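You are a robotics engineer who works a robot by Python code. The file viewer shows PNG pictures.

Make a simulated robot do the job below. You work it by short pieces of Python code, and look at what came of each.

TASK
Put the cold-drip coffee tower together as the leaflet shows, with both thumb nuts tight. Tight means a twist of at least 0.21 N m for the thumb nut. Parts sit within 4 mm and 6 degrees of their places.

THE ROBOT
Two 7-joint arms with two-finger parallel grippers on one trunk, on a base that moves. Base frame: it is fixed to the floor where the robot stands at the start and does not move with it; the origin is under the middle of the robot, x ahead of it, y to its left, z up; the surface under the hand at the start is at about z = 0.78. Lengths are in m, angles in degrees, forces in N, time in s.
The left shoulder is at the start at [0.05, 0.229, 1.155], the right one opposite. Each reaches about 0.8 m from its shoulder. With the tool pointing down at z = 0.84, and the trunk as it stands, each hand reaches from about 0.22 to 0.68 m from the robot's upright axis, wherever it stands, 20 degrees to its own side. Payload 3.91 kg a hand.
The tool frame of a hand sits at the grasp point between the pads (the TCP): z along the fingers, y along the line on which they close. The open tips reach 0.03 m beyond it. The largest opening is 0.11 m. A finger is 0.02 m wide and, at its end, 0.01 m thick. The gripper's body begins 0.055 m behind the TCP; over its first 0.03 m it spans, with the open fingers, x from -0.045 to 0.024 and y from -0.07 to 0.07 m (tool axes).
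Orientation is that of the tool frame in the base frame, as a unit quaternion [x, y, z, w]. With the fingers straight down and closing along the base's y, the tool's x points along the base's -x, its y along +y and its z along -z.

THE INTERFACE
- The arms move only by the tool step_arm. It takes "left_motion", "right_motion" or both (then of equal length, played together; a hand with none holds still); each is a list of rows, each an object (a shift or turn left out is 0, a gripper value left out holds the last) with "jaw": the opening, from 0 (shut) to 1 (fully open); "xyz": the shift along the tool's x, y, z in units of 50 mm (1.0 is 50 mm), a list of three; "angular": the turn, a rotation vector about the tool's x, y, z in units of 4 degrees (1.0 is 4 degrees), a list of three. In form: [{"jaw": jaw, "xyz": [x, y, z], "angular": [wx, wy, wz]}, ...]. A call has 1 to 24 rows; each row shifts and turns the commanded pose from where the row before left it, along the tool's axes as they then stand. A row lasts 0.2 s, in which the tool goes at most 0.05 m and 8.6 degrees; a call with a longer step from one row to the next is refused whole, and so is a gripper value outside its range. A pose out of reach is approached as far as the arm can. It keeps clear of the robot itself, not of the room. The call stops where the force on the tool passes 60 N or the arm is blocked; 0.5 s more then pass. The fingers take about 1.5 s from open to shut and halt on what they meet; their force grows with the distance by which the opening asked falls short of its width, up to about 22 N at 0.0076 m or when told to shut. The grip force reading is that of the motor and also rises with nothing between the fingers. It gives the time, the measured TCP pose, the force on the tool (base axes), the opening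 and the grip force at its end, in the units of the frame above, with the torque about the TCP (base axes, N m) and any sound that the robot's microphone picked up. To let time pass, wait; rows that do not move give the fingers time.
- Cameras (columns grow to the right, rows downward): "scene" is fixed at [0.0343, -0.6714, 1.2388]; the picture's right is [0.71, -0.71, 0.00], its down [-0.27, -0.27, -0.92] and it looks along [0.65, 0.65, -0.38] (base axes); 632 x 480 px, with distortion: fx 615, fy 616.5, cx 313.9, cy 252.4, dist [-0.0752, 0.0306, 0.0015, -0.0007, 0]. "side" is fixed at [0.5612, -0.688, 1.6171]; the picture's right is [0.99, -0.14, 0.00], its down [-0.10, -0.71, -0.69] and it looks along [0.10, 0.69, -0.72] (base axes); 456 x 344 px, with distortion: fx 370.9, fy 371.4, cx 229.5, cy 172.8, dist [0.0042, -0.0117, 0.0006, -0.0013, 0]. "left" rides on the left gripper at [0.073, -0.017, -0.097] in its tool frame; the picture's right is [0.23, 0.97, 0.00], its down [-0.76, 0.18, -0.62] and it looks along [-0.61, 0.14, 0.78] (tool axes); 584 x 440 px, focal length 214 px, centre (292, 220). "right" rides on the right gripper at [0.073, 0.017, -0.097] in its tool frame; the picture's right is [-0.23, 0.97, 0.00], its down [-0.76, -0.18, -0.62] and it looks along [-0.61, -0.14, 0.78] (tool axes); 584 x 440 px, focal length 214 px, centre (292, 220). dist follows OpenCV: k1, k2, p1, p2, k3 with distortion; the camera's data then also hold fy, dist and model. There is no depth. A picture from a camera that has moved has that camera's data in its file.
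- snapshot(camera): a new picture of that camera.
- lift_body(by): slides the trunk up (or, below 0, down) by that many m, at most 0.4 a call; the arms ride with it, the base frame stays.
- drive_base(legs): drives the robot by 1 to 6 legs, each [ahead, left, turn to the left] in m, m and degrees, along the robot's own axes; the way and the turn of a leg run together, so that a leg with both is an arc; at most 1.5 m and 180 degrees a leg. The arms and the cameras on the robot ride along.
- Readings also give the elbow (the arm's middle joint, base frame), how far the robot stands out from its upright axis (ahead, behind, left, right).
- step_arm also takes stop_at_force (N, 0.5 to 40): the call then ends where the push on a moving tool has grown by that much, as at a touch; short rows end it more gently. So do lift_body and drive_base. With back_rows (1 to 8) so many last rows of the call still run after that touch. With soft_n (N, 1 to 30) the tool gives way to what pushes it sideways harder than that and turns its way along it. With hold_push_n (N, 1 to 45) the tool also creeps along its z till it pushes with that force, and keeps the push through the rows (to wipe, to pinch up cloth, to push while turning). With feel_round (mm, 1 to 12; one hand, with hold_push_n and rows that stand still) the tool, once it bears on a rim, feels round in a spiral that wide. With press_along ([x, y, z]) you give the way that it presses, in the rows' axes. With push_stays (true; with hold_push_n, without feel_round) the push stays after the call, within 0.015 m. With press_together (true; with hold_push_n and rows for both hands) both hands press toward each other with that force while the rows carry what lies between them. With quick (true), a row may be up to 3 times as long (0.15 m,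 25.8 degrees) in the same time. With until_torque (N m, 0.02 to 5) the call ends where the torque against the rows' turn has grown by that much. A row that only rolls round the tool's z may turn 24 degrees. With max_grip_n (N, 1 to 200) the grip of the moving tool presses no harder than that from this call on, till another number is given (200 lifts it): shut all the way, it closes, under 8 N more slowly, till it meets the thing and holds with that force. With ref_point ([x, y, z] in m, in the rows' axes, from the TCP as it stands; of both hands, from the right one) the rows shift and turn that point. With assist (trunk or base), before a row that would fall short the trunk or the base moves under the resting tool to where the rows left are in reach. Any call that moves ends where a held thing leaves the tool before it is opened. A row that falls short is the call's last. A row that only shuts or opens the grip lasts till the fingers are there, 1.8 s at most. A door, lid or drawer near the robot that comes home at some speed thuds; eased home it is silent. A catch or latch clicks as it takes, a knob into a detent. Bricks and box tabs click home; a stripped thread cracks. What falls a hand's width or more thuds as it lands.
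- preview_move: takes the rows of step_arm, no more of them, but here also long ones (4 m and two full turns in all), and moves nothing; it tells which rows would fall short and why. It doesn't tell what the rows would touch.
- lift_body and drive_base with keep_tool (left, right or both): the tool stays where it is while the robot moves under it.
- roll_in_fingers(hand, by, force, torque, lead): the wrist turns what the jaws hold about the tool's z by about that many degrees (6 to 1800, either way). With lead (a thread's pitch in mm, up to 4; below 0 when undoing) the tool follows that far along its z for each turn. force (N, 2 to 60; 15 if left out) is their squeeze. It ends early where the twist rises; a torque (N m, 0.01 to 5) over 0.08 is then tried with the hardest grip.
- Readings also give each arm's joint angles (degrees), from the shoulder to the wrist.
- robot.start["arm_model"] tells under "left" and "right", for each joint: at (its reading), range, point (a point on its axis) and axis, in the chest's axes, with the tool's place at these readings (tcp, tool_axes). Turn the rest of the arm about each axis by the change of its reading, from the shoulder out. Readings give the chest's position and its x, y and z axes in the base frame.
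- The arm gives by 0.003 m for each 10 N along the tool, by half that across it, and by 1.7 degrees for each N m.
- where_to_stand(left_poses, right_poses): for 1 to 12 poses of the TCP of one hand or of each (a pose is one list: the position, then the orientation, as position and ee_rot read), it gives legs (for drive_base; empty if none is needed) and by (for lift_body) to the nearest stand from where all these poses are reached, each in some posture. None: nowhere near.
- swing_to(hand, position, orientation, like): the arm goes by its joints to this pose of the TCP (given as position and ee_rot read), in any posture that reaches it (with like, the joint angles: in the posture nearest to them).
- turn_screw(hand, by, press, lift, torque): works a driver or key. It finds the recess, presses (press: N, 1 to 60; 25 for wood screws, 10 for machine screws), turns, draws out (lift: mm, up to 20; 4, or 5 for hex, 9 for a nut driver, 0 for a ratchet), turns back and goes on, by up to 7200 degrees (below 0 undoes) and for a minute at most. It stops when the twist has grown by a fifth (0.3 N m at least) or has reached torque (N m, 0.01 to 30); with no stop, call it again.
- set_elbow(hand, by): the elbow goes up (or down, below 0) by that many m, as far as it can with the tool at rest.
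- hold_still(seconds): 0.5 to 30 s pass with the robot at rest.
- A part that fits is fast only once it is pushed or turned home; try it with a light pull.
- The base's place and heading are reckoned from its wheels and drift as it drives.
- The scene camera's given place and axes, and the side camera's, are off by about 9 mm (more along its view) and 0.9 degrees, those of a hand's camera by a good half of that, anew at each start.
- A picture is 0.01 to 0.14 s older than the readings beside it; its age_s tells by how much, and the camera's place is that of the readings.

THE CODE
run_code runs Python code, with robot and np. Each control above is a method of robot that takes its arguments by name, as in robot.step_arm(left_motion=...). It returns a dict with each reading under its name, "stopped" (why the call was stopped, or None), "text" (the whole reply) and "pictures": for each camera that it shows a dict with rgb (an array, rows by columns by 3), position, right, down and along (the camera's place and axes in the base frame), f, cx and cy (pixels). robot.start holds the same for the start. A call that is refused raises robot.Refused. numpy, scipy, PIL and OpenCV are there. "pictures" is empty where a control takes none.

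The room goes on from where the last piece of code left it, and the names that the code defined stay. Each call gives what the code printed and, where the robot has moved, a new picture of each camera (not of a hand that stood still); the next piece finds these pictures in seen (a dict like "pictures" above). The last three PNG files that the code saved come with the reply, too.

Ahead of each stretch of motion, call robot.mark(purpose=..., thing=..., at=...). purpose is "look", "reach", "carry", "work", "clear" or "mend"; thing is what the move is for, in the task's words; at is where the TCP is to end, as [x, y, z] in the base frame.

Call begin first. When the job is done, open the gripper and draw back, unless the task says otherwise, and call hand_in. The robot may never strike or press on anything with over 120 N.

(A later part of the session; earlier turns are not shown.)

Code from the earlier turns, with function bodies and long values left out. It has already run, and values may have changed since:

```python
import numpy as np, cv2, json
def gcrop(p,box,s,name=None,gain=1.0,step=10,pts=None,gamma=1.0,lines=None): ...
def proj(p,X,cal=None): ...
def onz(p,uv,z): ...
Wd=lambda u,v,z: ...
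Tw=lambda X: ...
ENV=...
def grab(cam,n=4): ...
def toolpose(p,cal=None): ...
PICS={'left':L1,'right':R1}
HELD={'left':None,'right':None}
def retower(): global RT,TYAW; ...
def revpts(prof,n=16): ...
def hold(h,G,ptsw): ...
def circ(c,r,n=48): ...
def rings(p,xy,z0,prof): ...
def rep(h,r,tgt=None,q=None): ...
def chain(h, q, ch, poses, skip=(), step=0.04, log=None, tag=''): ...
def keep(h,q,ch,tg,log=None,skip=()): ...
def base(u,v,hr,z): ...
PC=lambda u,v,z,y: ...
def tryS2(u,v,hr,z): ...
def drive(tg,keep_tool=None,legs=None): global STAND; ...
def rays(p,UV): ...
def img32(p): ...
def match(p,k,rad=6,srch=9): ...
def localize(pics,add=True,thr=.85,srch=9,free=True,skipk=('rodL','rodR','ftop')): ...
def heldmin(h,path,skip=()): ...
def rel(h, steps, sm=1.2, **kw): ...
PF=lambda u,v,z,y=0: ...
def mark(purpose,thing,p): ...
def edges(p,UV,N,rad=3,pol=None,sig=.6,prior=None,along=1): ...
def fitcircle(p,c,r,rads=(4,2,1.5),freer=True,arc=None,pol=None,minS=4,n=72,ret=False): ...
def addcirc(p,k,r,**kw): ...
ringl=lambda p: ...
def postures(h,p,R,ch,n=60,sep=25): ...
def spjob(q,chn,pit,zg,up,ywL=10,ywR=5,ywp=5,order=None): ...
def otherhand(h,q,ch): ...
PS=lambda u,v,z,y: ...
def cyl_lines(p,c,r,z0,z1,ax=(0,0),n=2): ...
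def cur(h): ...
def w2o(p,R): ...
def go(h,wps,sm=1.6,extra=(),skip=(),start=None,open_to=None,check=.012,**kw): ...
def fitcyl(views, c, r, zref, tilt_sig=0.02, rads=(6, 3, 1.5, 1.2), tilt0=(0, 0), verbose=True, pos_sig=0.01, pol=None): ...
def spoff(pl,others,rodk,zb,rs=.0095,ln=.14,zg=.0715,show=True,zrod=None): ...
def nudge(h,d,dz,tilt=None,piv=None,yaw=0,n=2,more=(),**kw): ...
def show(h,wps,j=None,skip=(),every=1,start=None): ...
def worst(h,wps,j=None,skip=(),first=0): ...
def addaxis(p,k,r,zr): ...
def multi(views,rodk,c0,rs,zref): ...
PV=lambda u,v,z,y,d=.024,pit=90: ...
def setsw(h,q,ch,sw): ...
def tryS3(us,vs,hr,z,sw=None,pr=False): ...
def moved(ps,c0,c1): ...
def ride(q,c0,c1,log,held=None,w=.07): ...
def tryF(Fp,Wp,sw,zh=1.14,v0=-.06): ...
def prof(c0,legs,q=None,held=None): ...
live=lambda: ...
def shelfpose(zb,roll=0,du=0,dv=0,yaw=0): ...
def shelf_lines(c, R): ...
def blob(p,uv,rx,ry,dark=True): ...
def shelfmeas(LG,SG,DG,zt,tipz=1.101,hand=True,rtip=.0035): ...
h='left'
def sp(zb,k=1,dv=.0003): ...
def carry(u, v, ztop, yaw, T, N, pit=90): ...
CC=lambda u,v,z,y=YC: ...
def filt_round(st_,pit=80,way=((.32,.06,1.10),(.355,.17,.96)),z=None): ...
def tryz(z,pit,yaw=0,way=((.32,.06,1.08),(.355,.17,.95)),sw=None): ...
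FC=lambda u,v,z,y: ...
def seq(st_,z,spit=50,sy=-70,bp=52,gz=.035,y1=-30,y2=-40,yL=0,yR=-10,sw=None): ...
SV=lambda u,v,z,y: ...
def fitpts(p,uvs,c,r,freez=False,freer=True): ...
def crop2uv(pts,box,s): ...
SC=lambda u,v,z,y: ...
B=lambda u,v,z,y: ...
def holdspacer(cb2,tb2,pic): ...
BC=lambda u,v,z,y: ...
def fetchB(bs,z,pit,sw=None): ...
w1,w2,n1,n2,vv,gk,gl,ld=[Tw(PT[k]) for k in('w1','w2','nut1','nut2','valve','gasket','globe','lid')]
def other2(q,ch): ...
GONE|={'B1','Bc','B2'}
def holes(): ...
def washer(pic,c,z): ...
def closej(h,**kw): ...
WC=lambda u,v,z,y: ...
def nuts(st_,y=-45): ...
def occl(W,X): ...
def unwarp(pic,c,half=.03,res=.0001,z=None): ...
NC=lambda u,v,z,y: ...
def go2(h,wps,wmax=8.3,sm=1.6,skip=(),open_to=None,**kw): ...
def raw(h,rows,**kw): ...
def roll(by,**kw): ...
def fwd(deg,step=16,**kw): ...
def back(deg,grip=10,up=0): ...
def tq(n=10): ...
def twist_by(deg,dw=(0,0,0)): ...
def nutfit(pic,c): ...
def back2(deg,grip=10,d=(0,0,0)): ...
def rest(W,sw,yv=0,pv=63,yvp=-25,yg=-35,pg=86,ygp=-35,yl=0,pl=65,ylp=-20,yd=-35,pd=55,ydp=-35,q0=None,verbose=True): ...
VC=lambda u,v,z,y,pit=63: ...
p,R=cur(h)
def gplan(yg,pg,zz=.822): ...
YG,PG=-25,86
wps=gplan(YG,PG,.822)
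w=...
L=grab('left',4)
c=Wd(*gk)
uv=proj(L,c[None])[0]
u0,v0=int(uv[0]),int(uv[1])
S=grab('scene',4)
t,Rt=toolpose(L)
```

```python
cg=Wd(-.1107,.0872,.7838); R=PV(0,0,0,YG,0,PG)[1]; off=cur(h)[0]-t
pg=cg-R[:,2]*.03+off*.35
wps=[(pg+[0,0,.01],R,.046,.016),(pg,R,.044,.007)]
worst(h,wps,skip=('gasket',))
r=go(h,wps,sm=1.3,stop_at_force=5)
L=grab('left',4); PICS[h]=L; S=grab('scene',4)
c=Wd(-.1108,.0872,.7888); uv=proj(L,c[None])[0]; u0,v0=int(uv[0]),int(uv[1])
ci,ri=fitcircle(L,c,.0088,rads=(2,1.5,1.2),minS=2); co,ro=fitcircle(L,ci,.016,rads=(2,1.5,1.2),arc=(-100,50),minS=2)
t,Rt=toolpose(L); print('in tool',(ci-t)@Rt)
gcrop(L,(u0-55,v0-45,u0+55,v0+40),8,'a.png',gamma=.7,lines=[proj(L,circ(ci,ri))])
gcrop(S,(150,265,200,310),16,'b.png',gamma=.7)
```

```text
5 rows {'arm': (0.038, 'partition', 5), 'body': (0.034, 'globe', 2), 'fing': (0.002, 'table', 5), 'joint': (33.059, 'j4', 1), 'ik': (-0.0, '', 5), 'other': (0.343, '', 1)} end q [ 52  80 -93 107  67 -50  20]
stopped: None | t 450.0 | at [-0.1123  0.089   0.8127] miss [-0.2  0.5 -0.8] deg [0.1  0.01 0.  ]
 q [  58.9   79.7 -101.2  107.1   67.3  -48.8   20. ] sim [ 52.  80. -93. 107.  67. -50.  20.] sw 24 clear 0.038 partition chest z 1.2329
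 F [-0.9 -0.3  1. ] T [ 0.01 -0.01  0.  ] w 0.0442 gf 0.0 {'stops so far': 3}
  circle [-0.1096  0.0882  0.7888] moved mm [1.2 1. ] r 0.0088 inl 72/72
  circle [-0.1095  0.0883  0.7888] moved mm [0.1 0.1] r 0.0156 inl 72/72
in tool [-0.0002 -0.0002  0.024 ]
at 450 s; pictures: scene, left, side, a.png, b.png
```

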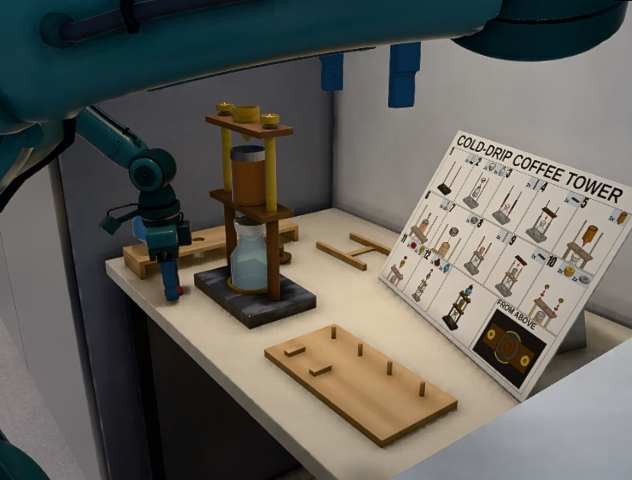

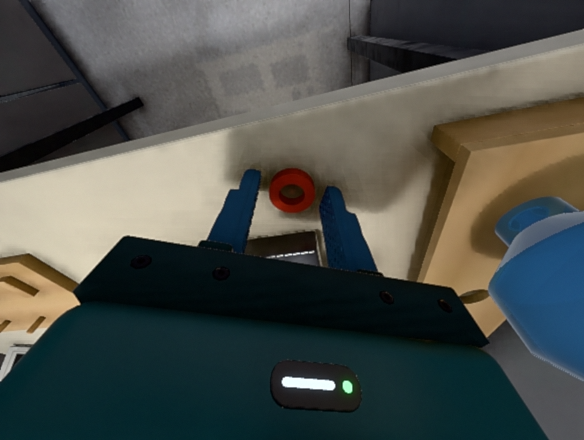

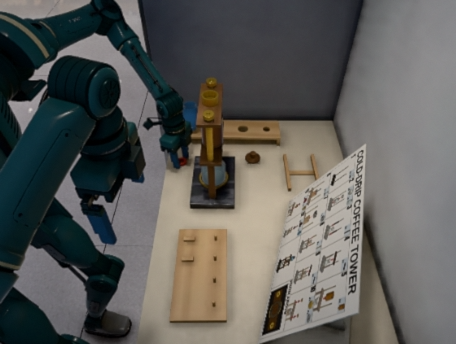

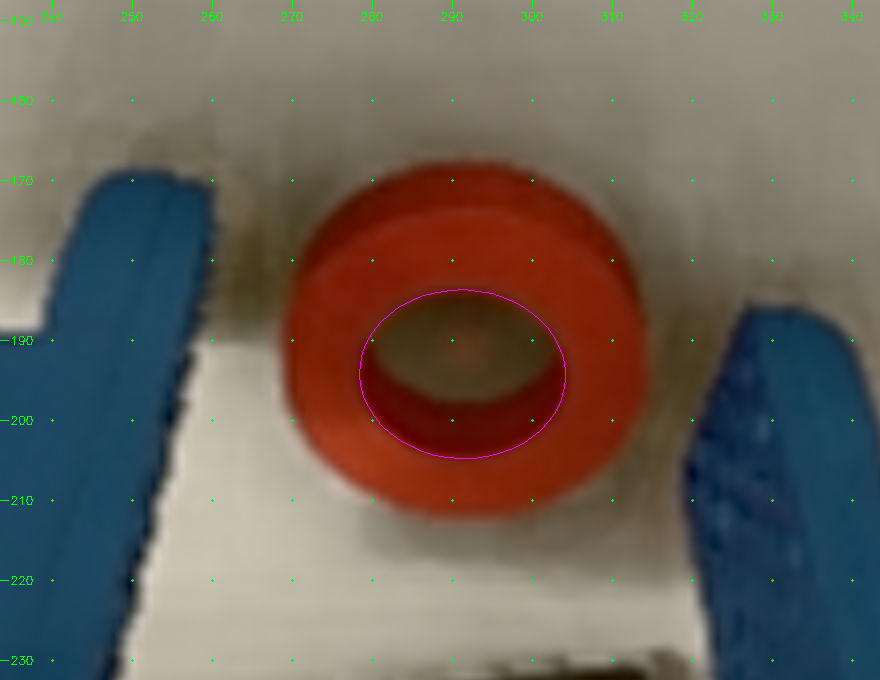

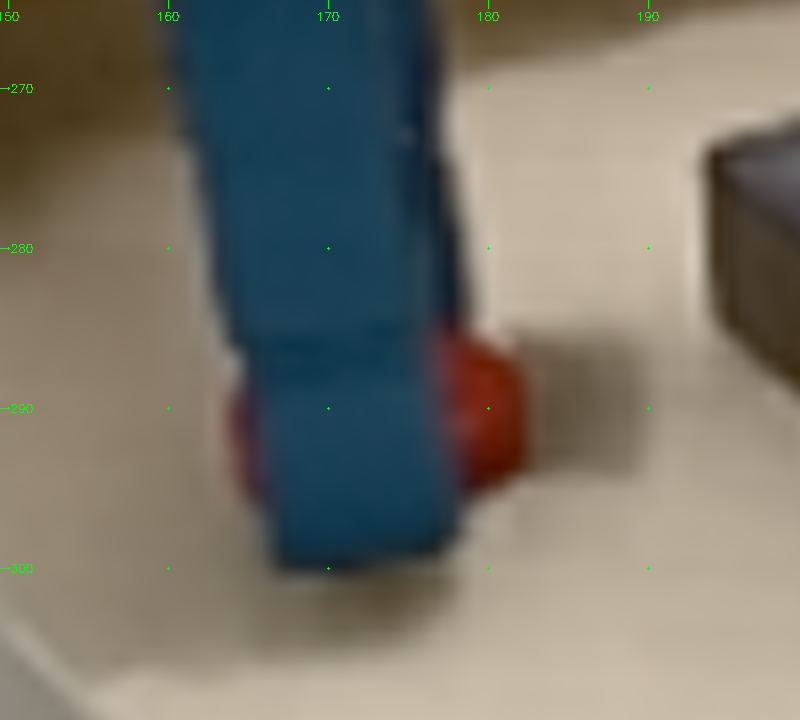

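```python
r=closej(h,max_grip_n=12)
L=grab('left',4); PICS[h]=L
c=np.r_[ci[:2],.7878]
ci,ri=fitcircle(L,c,.0089,rads=(2,1.5,1.2),minS=2)
t,Rt=toolpose(L); GT=(ci-t)@Rt; GN=Rt.T@[0,0,1.]; print(GT,GN)
HELD[h]=(revpts([(.016,0),(.016,-.0085)])+ci-t)@Rt
ENV.pop('gasket'); GONE.add('gasket')
GC=lambda u,v,z,y,pit=PG: carry(u,v,z,y,GT,GN,pit)
p,R=cur(h)
wps=[(p+[0,0,.02],R,None,.016),(*GC(-.113,.085,.90,YG),None,.045),(*GC(-.10,.07,1.07,YG),None,.048),(*GC(-.055,.035,1.135,YG),None,.04),(*GC(-.008,.003,1.132,YG),None,.035),(*GC(.0005,-.0008,1.122,YG),None,.012)]
worst(h,wps,first=2); path,q=show(h,wps,every=2)
gcrop(L,(u0-55,v0-45,u0+55,v0+40),8,'a.png',gamma=.7,lines=[proj(L,circ(ci,ri))])
```

```text
stopped: None | t 451.0 | at [-0.112   0.0886  0.8133]
 q [  58.9   79.7 -101.1  107.1   67.3  -48.9   20.1] sim None sw 24 clear 0.038 partition chest z 1.2329
 F [-0.7 -0.2 -0.3] T [ 0.   -0.02  0.  ] w 0.0315 gf 10.2 {'left_mean force': [-0.07, 0.34, -0.07], 'right_mean force': [-0.04, 0.1, 0.2], 'stops so far': 3}
  circle [-0.1085  0.0876  0.7878] moved mm [ 1.  -0.6] r 0.0089 inl 72/72
[-0.0007 -0.0003  0.0252] [-0.0689  0.0016 -0.9976]
14 rows {'arm': (0.038, 'partition', 10), 'body': (0.03, 'shelfB', 6), 'joint': (8.785, 'j6', 11), 'ik': (-0.0, '', 14), 'other': (0.292, '', 14), 'fing': (0.013, 'valve2', 14), 'held': (0.01, 'valve2', 14)} end q [  91   64  -73  102   93 -104   21]
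 1 [-0.112  0.089  0.818] [  59   80 -101  108   68  -50   20] sw  23 el [-0.31  0.24  1.19] arm 0.039 partition body 0.034 globe fing 0.007 table held 0.004 table  
 3 [-0.113  0.088  0.871] [ 64  86 -97 115  71 -57  18] sw  18 el [-0.33  0.25  1.21] arm 0.045 shelfB body 0.036 shelfA fing 0.048 base held 0.046 base  
 5 [-0.113  0.083  0.958] [ 72  92 -90 122  80 -71  16] sw   9 el [-0.36  0.26  1.23] arm 0.054 shelfB body 0.038 shelfB fing 0.064 shelfA held 0.067 shelfA  
 7 [-0.106  0.075  1.049] [ 81  92 -80 124  90 -87  16] sw   0 el [-0.36  0.26  1.24] arm 0.070 partition body 0.038 shelfB fing 0.057 shelfB held 0.076 shelfB  
 9 [-0.083  0.056  1.123] [  89   84  -73  119   96 -100   19] sw  -8 el [-0.32  0.25  1.24] arm 0.044 partition body 0.083 nutL fing 0.034 shelfB held 0.037 shelfB  
11 [-0.038  0.023  1.159] [  92   72  -71  108   96 -106   22] sw -12 el [-0.25  0.22  1.24] arm 0.042 partition body 0.112 nutL fing 0.029 valve2 held 0.023 valve2  
13 [-0.004  0.001  1.15 ] [  91   65  -72  102   93 -105   22] sw -12 el [-0.22  0.2   1.24] arm 0.060 partition body 0.100 valve2 fing 0.016 valve2 held 0.013 valve2  
14 [-0.002  0.     1.147] [  91   64  -73  102   93 -104   21] sw -11 el [-0.22  0.2   1.24] arm 0.061 partition body 0.098 valve2 fing 0.013 valve2 held 0.010 valve2
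at 451 s; pictures: scene, left, side, a.png
```

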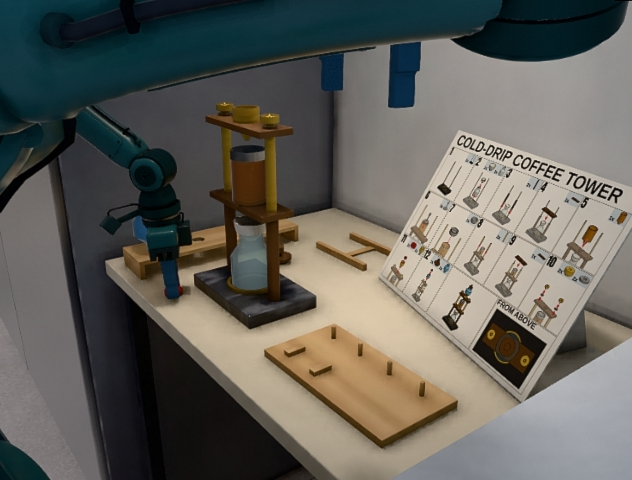

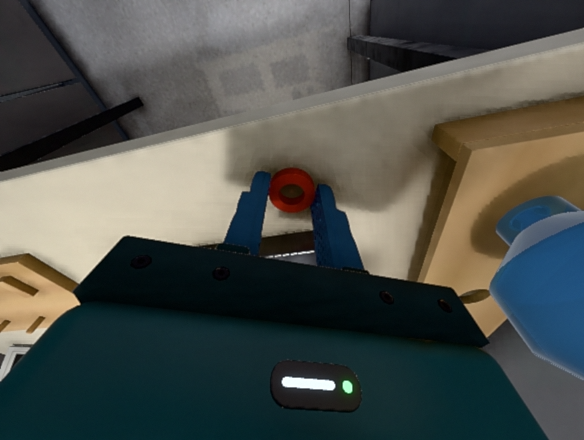

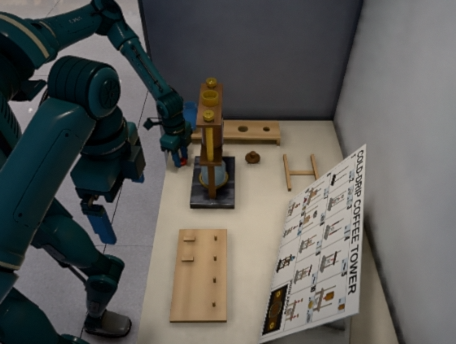

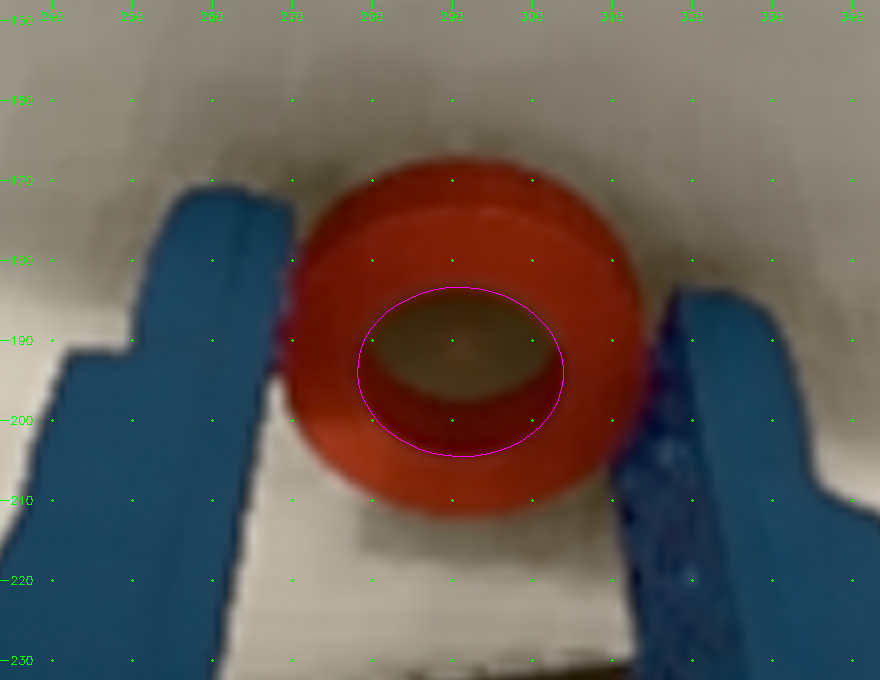

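```python
mark('carry','gasket',GC(0,0,1.107,YG)[0])
r=go(h,wps)
L=grab('left',4); PICS[h]=L; S=grab('scene',4); D=grab('side',4)
t,Rt=toolpose(L); c=t+Rt@GT; print(Tw(c),Tw(t),Tw(cur(h)[0]))
cv_=Wd(0,0,1.1025)
lines=[proj(L,circ(c,.0089)),proj(L,circ(cv_,.0212))]
gcrop(L,(240,125,345,225),8,'a.png',gamma=.6,lines=lines)
gcrop(S,(215,70,285,130),13,'b.png',gamma=.6)
gcrop(D,(188,70,232,118),16,'c.png',gamma=.6)
```

```text
stopped: None | t 454.3 | at [-0.0008 -0.      1.1465] miss [ 0.8 -0.5 -0.6] deg [ 0.06 -0.   -0.03]
 q [  89.4   64.2  -70.5  101.7   92.1 -105.    21.4] sim [  91.   64.  -73.  102.   93. -104.   21.] sw -13 clear 0.060 partition chest z 1.2338
 F [ 0.8 -0.1  0.8] T [-0.01 -0.01  0.01] w 0.0312 gf 9.9 {'stops so far': 3}
[ 0.0026 -0.0022  1.1218] [ 0.0005 -0.0009  1.1469] [-0.0013  0.0003  1.1469]
at 454 s; pictures: scene, left, side, a.png, b.png, c.png
```

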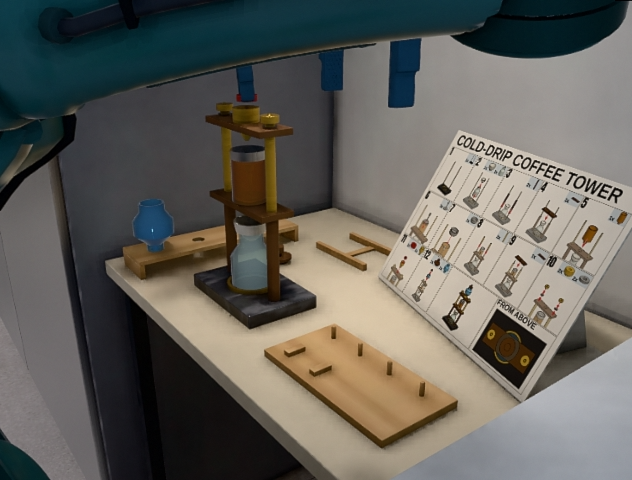

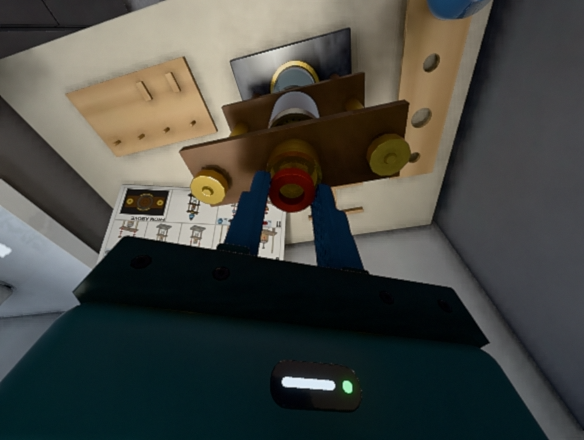

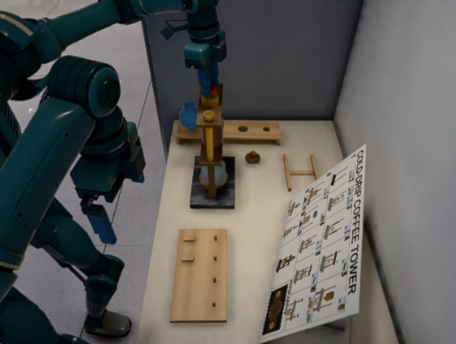

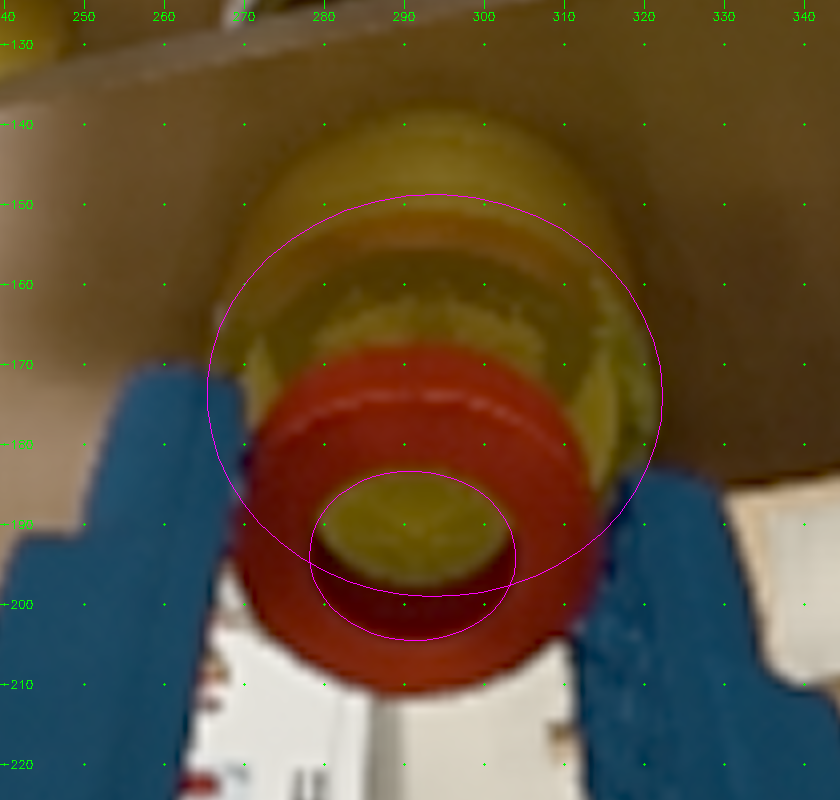

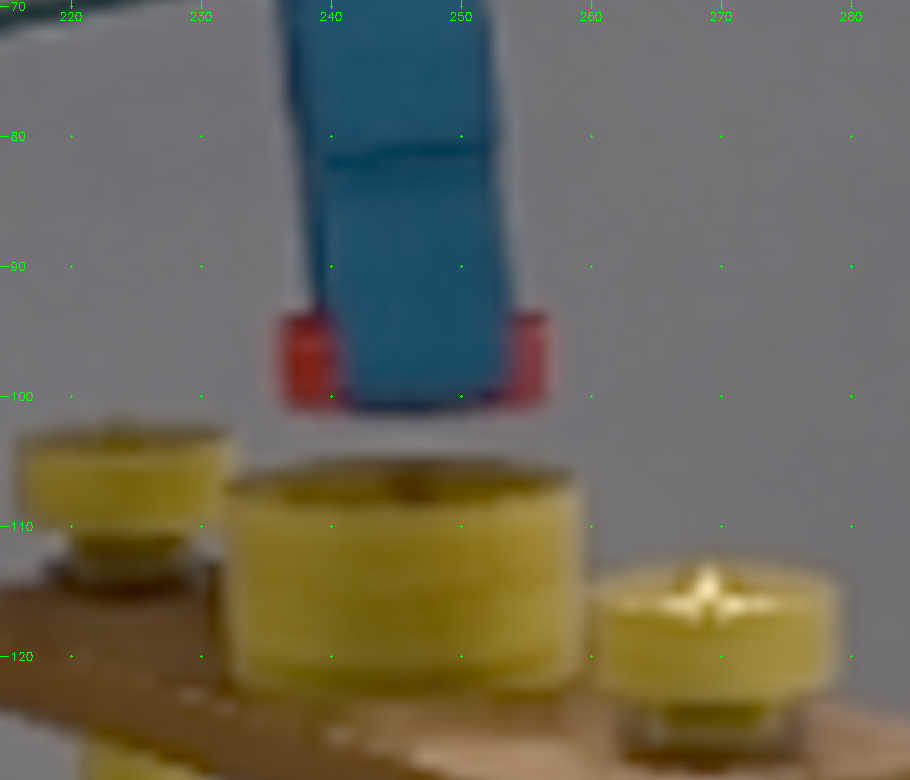

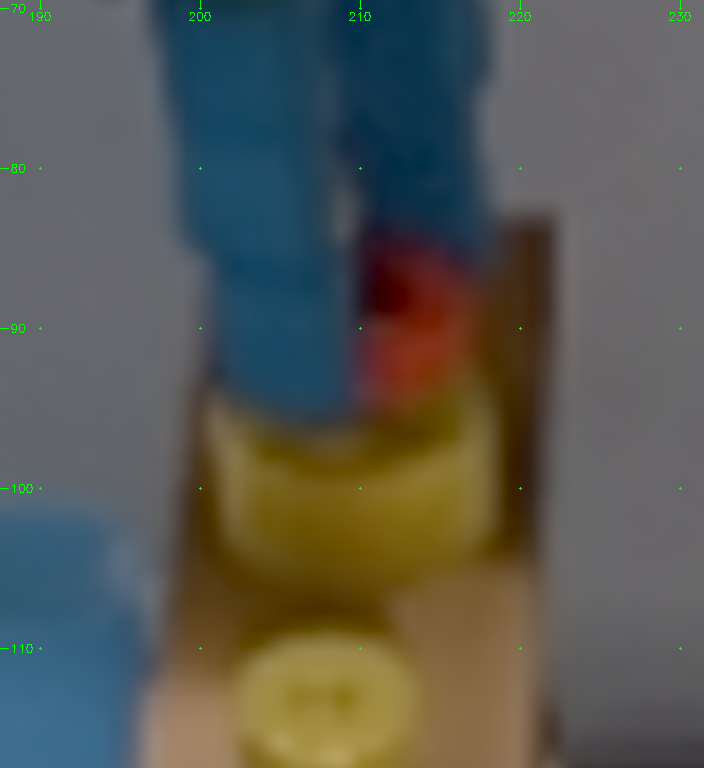

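```python
r=nudge(h,[-.0012,.0010],-.005,n=2,more=[(-.012,.002)],stop_at_force=2)
L=grab('left',4); PICS[h]=L; S=grab('scene',4); D=grab('side',4)
t,Rt=toolpose(L); c=t+Rt@GT; print(Tw(c),Tw(t),Tw(cur(h)[0]))
gcrop(L,(240,125,345,225),8,'a.png',gamma=.6)
gcrop(S,(215,70,285,130),13,'b.png',gamma=.6)
gcrop(D,(188,70,232,118),16,'c.png',gamma=.6)
```

```text
stopped: stopped in row 9 (left hand): the force on the tool changed by as much as was asked; the commanded pose now lies on the row's line, as far along as the tool got | t 456.5 | at [-0.0033  0.0018  1.1346] miss [-0.8  0.5  4.7] deg [0.02 0.01 0.03]
 q [  87.9   65.1  -70.8  102.7   91.5 -103.4   21.3] sim [  88.   65.  -71.  103.   91. -103.   21.] sw -12 clear 0.057 partition chest z 1.2337
 F [ 0.9 -0.4  0.4] T [ 0.04  0.01 -0.01] w 0.0312 gf 10.1 {'stops so far': 3, 'stopped in row 9 (left hand)': "the force on the tool changed by as much as was asked; the commanded pose now lies on the row's line, as far along as the tool got"}
[-0.0008  0.0002  1.1093] [-0.0029  0.0015  1.1343] [-0.0033  0.0018  1.1346]
at 457 s; pictures: scene, left, side, a.png, b.png, c.png
```

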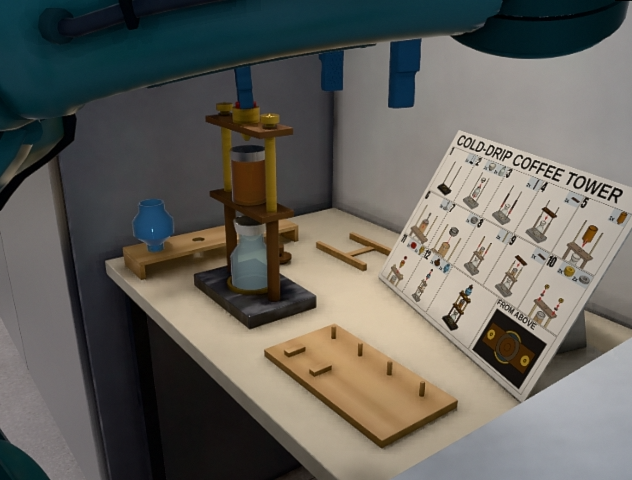

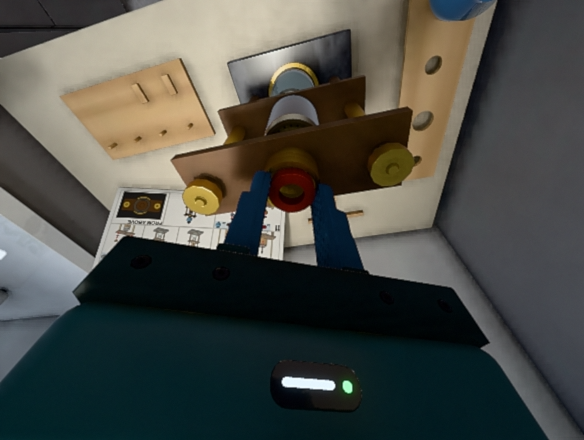

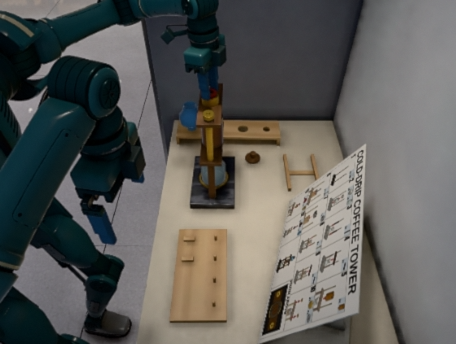

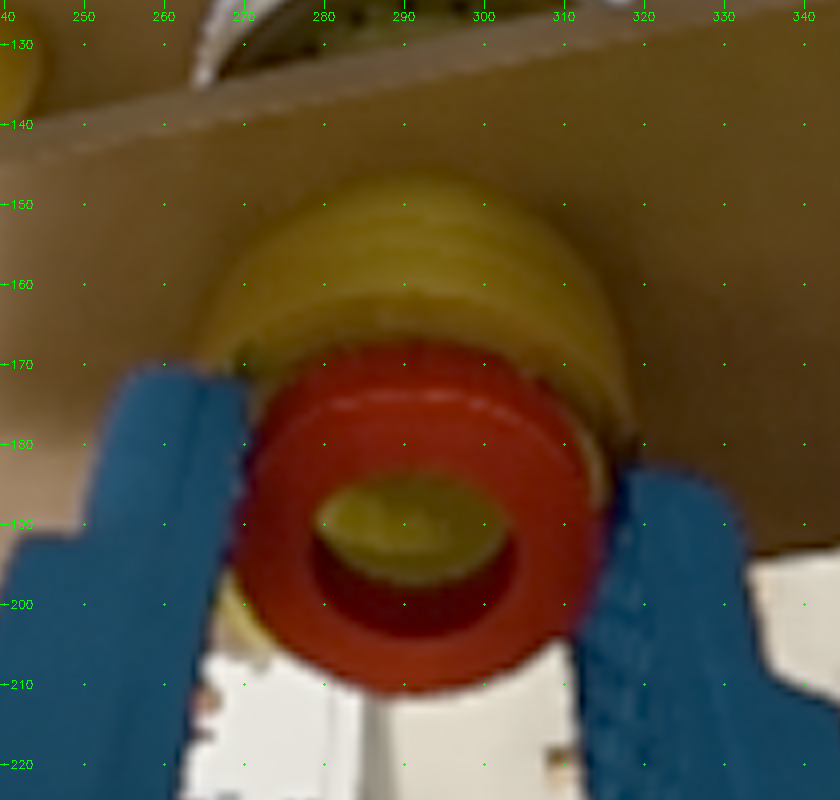

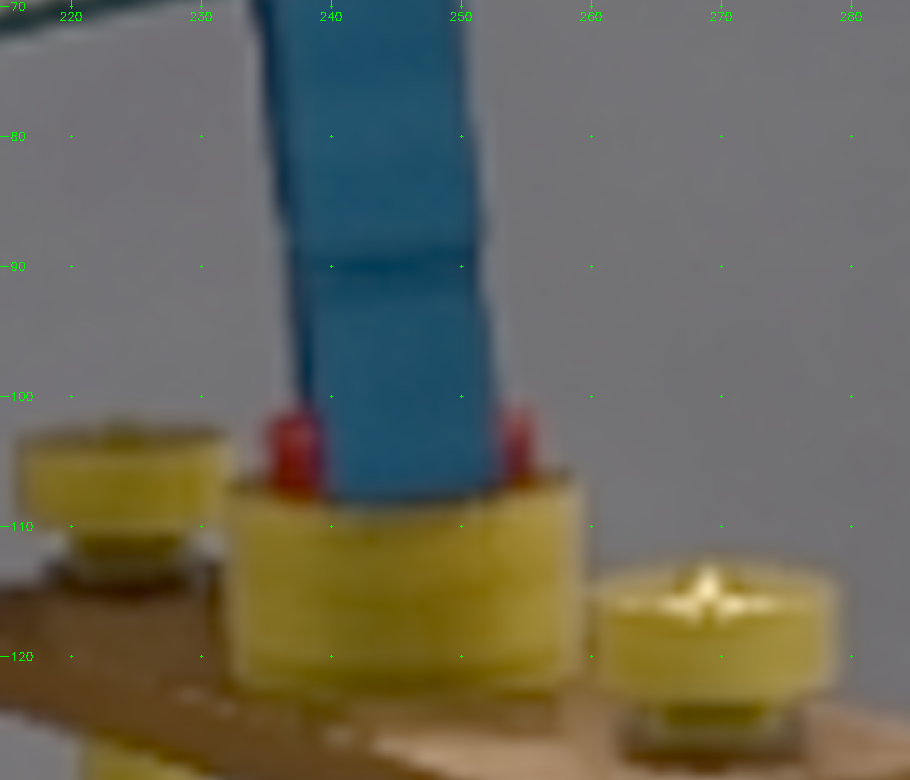

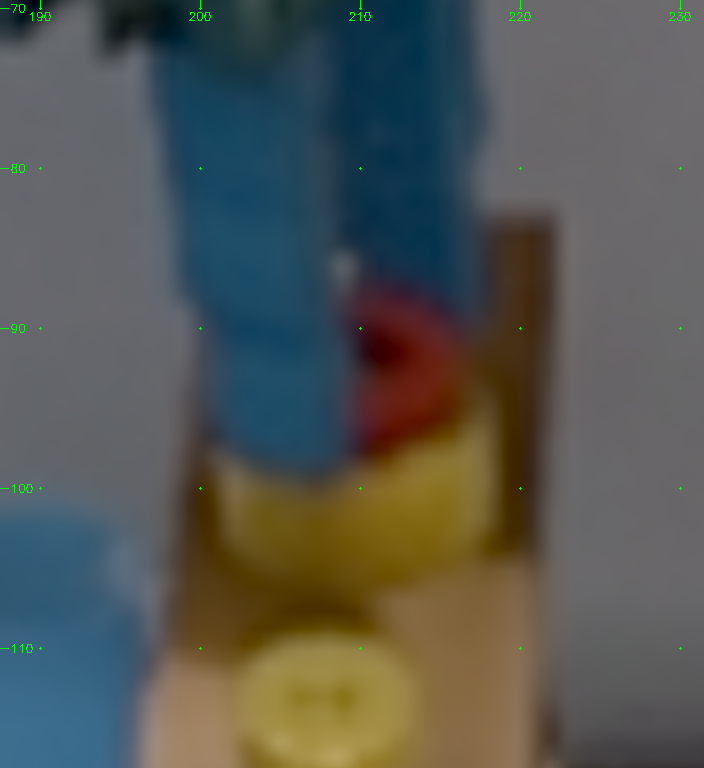

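```python
mark('clear','gasket',cur(h)[0]+[0,0,.012])
r=rel(h,[(0,0,.012,.008)],open_to=.04)
L=grab('left',4); PICS[h]=L; S=grab('scene',4); D=grab('side',4)
gcrop(L,(240,120,345,215),8,'a.png',gamma=.6)
gcrop(S,(215,70,285,130),13,'b.png',gamma=.6)
gcrop(D,(188,70,232,118),16,'c.png',gamma=.6)
print(r['text'][-400:])
```

```text
stopped: None | t 457.9 | at [-0.0015  0.0015  1.1458] miss [ 1.8 -0.4 -0.8] deg [ 0.02 -0.01 -0.01]
 q [  89.    64.5  -70.1  101.9   92.  -105.1   21.3] sim [  89.   64.  -70.  102.   92. -105.   22.] sw -13 clear 0.059 partition chest z 1.2338
 F [ 1.  -0.1 -0.2] T [-0.01 -0.02  0.  ] w 0.0402 gf 0.1 {'stops so far': 3}
9, 111.4, -101.9]
right_elbow: [0.2994, -0.5473, 1.2802]
left joints allow a turn about the tool's z of: [190.0, -150.0]
trunk travel left (down, up): [-0.454, 0.049]
robot x, y, heading: [0.0894, -0.1128, -18.4]
stands out: [0.493, 0.295, 0.568, 0.417]
chest position: [0.0925, -0.1085, 1.2338]
chest axes: [[0.9501, -0.312, -0.0001], [0.312, 0.9501, 0.0001], [0.0001, -0.0001, 1.0]]
stops so far: 3
at 458 s; pictures: scene, left, side, a.png, b.png, c.png
```

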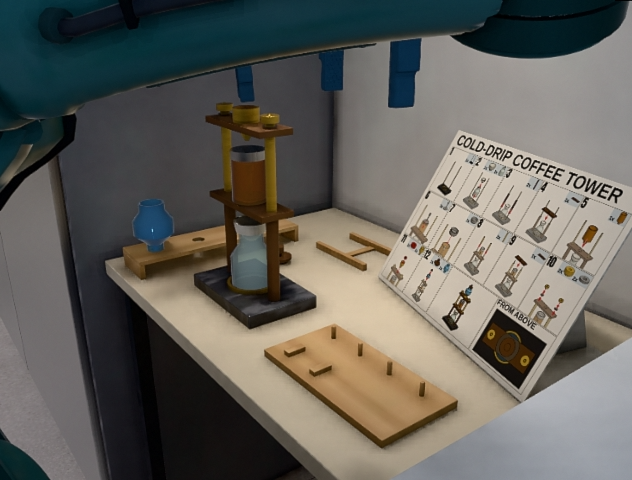

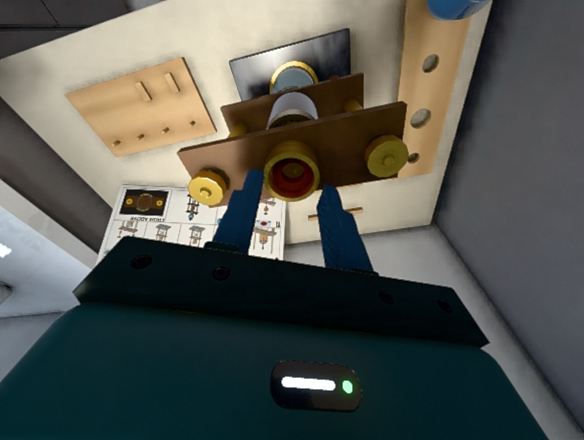

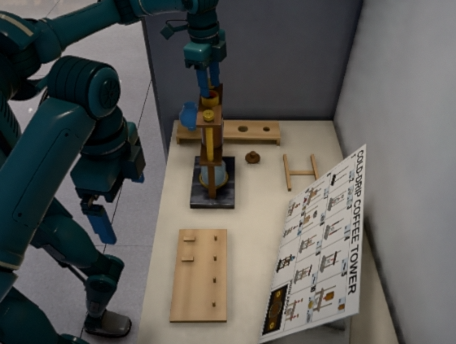

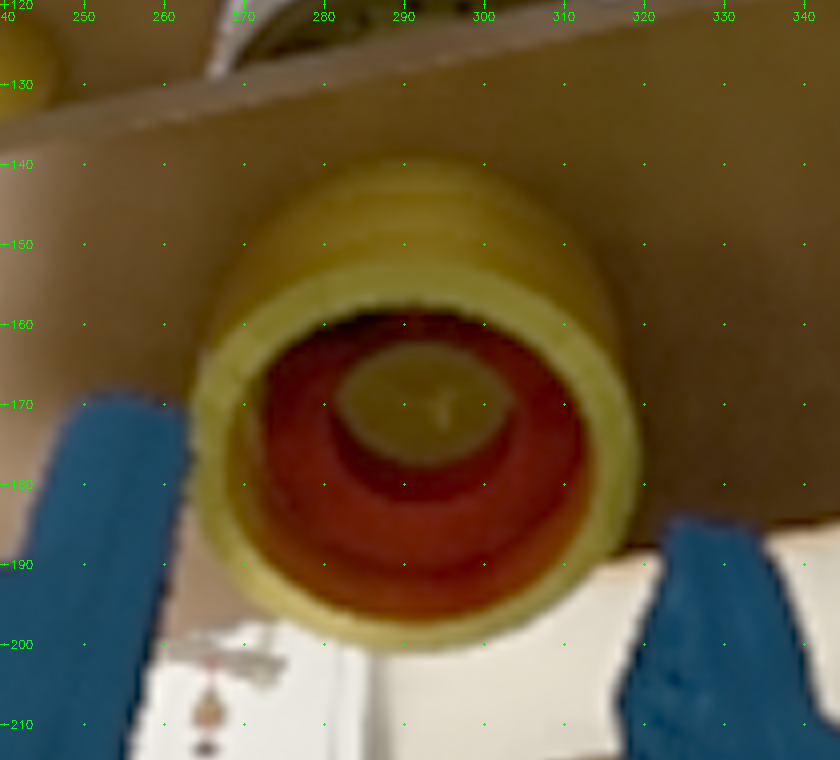

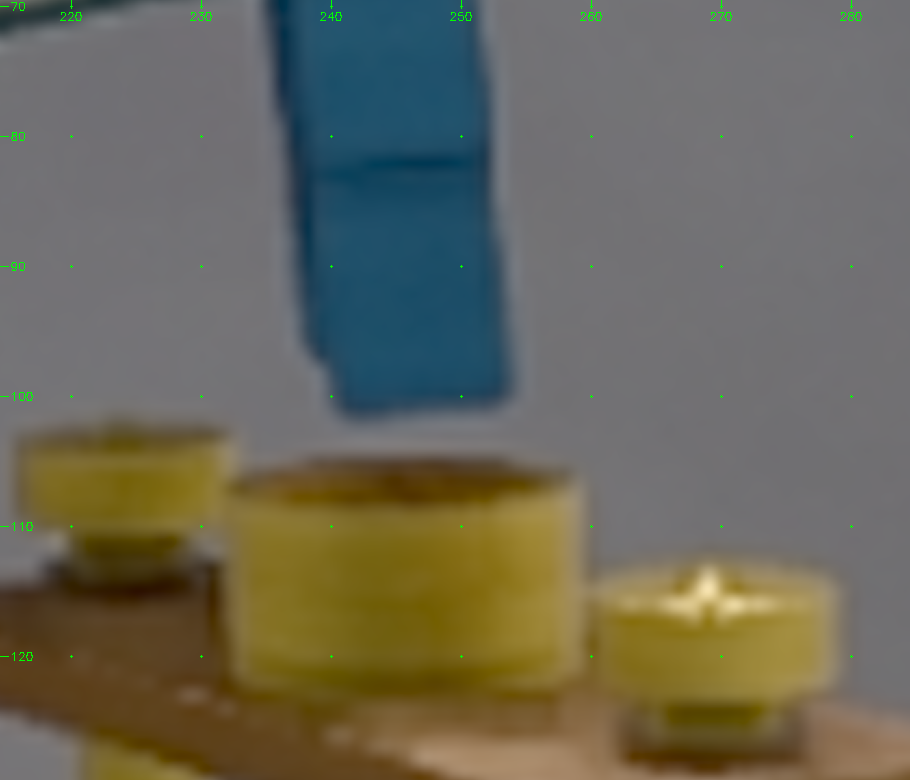

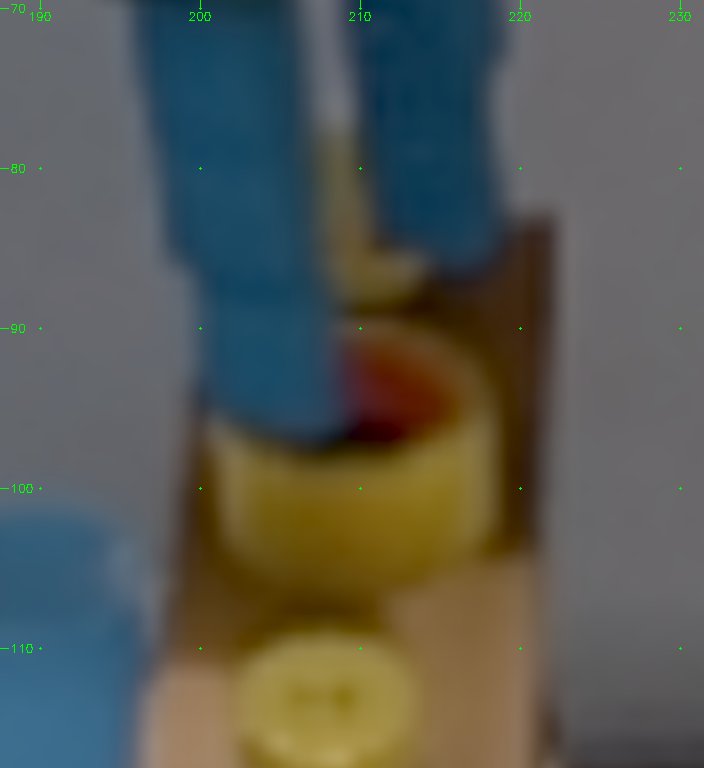

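```python
cv_,rv=fitcircle(L,Wd(.0005,0,1.103),.0212,rads=(2,1.5,1.2),minS=2)
for z in(1.093,1.095,1.097): fitcircle(L,onz(L,(292.5,172.3),z),.0089,rads=(1.5,1.2),minS=1.5)
S=grab('scene',8); g=Wd(*gl)
pr=[(.023,0),(.023,-.016),(.038,-.045),(.015,-.0926)]
gcrop(S,(120,190,190,275),11,'a.png',gamma=.7,lines=rings(S,g,g[2],pr))
p,R=cur(h)
def bplan(yl,pl,zz,d=.02):
    return [(*PV(-.03,.04,1.135,-22,.027,78),.05,.035),(*PV(-.075,.13,1.11,(yl-20)/2,d,pl+3),.066,.045),(*PV(gl[0]-.006,gl[1]-.012,.985,yl,d,pl),.07,.045),(*PV(gl[0],gl[1],zz,yl,d,pl),None,.028)]
for yl in(-15,0,10):
    for pl in(65,75,85):
        print(yl,pl,end=' '); worst(h,bplan(yl,pl,.902),first=1,skip=('globe_n',))
```

```text
circle [-0.0001 -0.0003  1.103 ] moved mm [-0.6 -0.3] r 0.0210 inl 67/72
  circle [0.0008 0.0005 1.093 ] moved mm [ 0.5 -0.2] r 0.0089 inl 68/72
  circle [-0.0003  0.0008  1.095 ] moved mm [ 0.5 -0.2] r 0.0088 inl 68/72
  circle [-0.0014  0.001   1.097 ] moved mm [ 0.5 -0.2] r 0.0087 inl 68/72
-15 65 12 rows {'arm': (0.022, 'partition', 12), 'body': (0.03, 'partition', 12), 'joint': (10.876, 'j6', 1), 'ik': (-0.0, '', 12), 'other': (0.299, '', 1), 'fing': (0.006, 'globe', 12)} end q [  74  105 -105  105   90  -35   -8]
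-15 75 12 rows {'arm': (0.031, 'partition', 12), 'body': (0.035, 'partition', 12), 'joint': (10.87, 'j6', 1), 'ik': (-0.0, '', 12), 'other': (0.299, '', 1), 'fing': (0.007, 'globe', 12)} end q [ 71 100 -98 102  89 -48  -5]
-15 85 12 rows {'arm': (0.032, 'partition', 12), 'body': (0.04, 'partition', 12), 'joint': (10.864, 'j6', 1), 'ik': (-0.0, '', 12), 'other': (0.299, '', 1), 'fing': (0.009, 'globe', 12)} end q [ 69  95 -93  98  89 -61  -3]
0 65 12 rows {'arm': (0.038, 'partition', 2), 'body': (0.047, 'partition', 12), 'joint': (10.873, 'j6', 1), 'ik': (-0.0, '', 12), 'other': (0.299, '', 1), 'fing': (0.006, 'globe', 12)} end q [  73  105 -104  109   73  -35   22]
0 75 12 rows {'arm': (0.038, 'partition', 2), 'body': (0.047, 'partition', 12), 'joint': (10.868, 'j6', 1), 'ik': (-0.0, '', 12), 'other': (0.299, '', 1), 'fing': (0.007, 'globe', 12)} end q [ 70 100 -98 105  81 -48  17]
0 85 12 rows {'arm': (0.034, 'partition', 12), 'body': (0.047, 'partition', 12), 'joint': (10.864, 'j6', 1), 'ik': (-0.0, '', 12), 'other': (0.299, '', 1), 'fing': (0.009, 'globe', 12)} end q [ 69  95 -93  99  87 -61  14]
10 65 13 rows {'arm': (0.038, 'partition', 2), 'body': (0.049, 'partition', 13), 'joint': (10.805, 'j6', 1), 'ik': (-0.0, '', 13), 'other': (0.298, '', 1), 'fing': (0.006, 'globe', 13)} end q [  72  104 -104  112   63  -39   41]
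10 75 12 rows {'arm': (0.038, 'partition', 2), 'body': (0.047, 'partition', 12), 'joint': (10.867, 'j6', 1), 'ik': (-0.0, '', 12), 'other': (0.299, '', 1), 'fing': (0.007, 'globe', 12)} end q [ 70 100 -97 106  77 -50  31]
10 85 13 rows {'arm': (0.035, 'partition', 13), 'body': (0.044, 'partition', 13), 'joint': (10.806, 'j6', 1), 'ik': (-0.0, '', 13), 'other': (0.298, '', 1), 'fing': (0.009, 'globe', 13)} end q [ 69  95 -93  99  85 -61  25]
at 458 s; pictures: a.png
```

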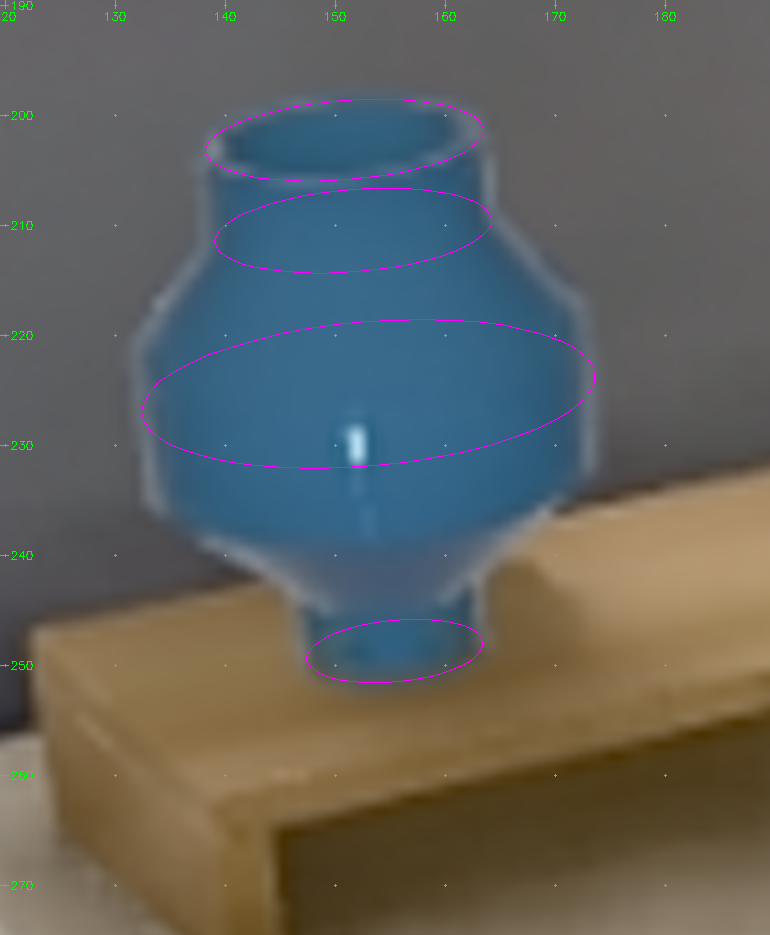

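```python
YB,PB=3,67
wps=bplan(YB,PB,.935)
w=worst(h,wps,first=1); assert w['arm']>.025 and w['joint']>8
mark('reach','globe',PV(gl[0],gl[1],.902,YB,.0225,PB)[0])
r=go(h,wps)
L=grab('left',4); PICS[h]=L
c=Wd(*gl); uv=proj(L,c[None])[0]; print(uv); u0,v0=int(uv[0]),int(uv[1])
gcrop(L,(u0-70,v0-110,u0+70,v0+35),6,'a.png',gamma=.7,lines=rings(L,c,c[2],[(.023,0),(.038,-.034),(.038,-.062)]))
```

```text
11 rows {'arm': (0.038, 'partition', 2), 'body': (0.047, 'partition', 11), 'joint': (10.851, 'j6', 1), 'ik': (-0.0, '', 11), 'other': (0.299, '', 1), 'fing': (0.017, 'globe_n', 11)} end q [ 74 107 -98 112  76 -44  23]
stopped: None | t 460.5 | at [-0.0922  0.2184  0.9538] miss [-0.  -1.6  0.3] deg [-0.11  0.14 -0.18]
 q [ 71.4 106.9 -96.4 112.   76.3 -44.   23. ] sim [ 74. 107. -98. 112.  76. -44.  23.] sw 19 clear 0.050 partition chest z 1.2336
 F [-0.   0.1 -0.5] T [-0.05 -0.01  0.  ] w 0.0694 gf 0.1 {'stops so far': 3}
[297.2017 168.5371]
at 460 s; pictures: scene, left, side, a.png
```

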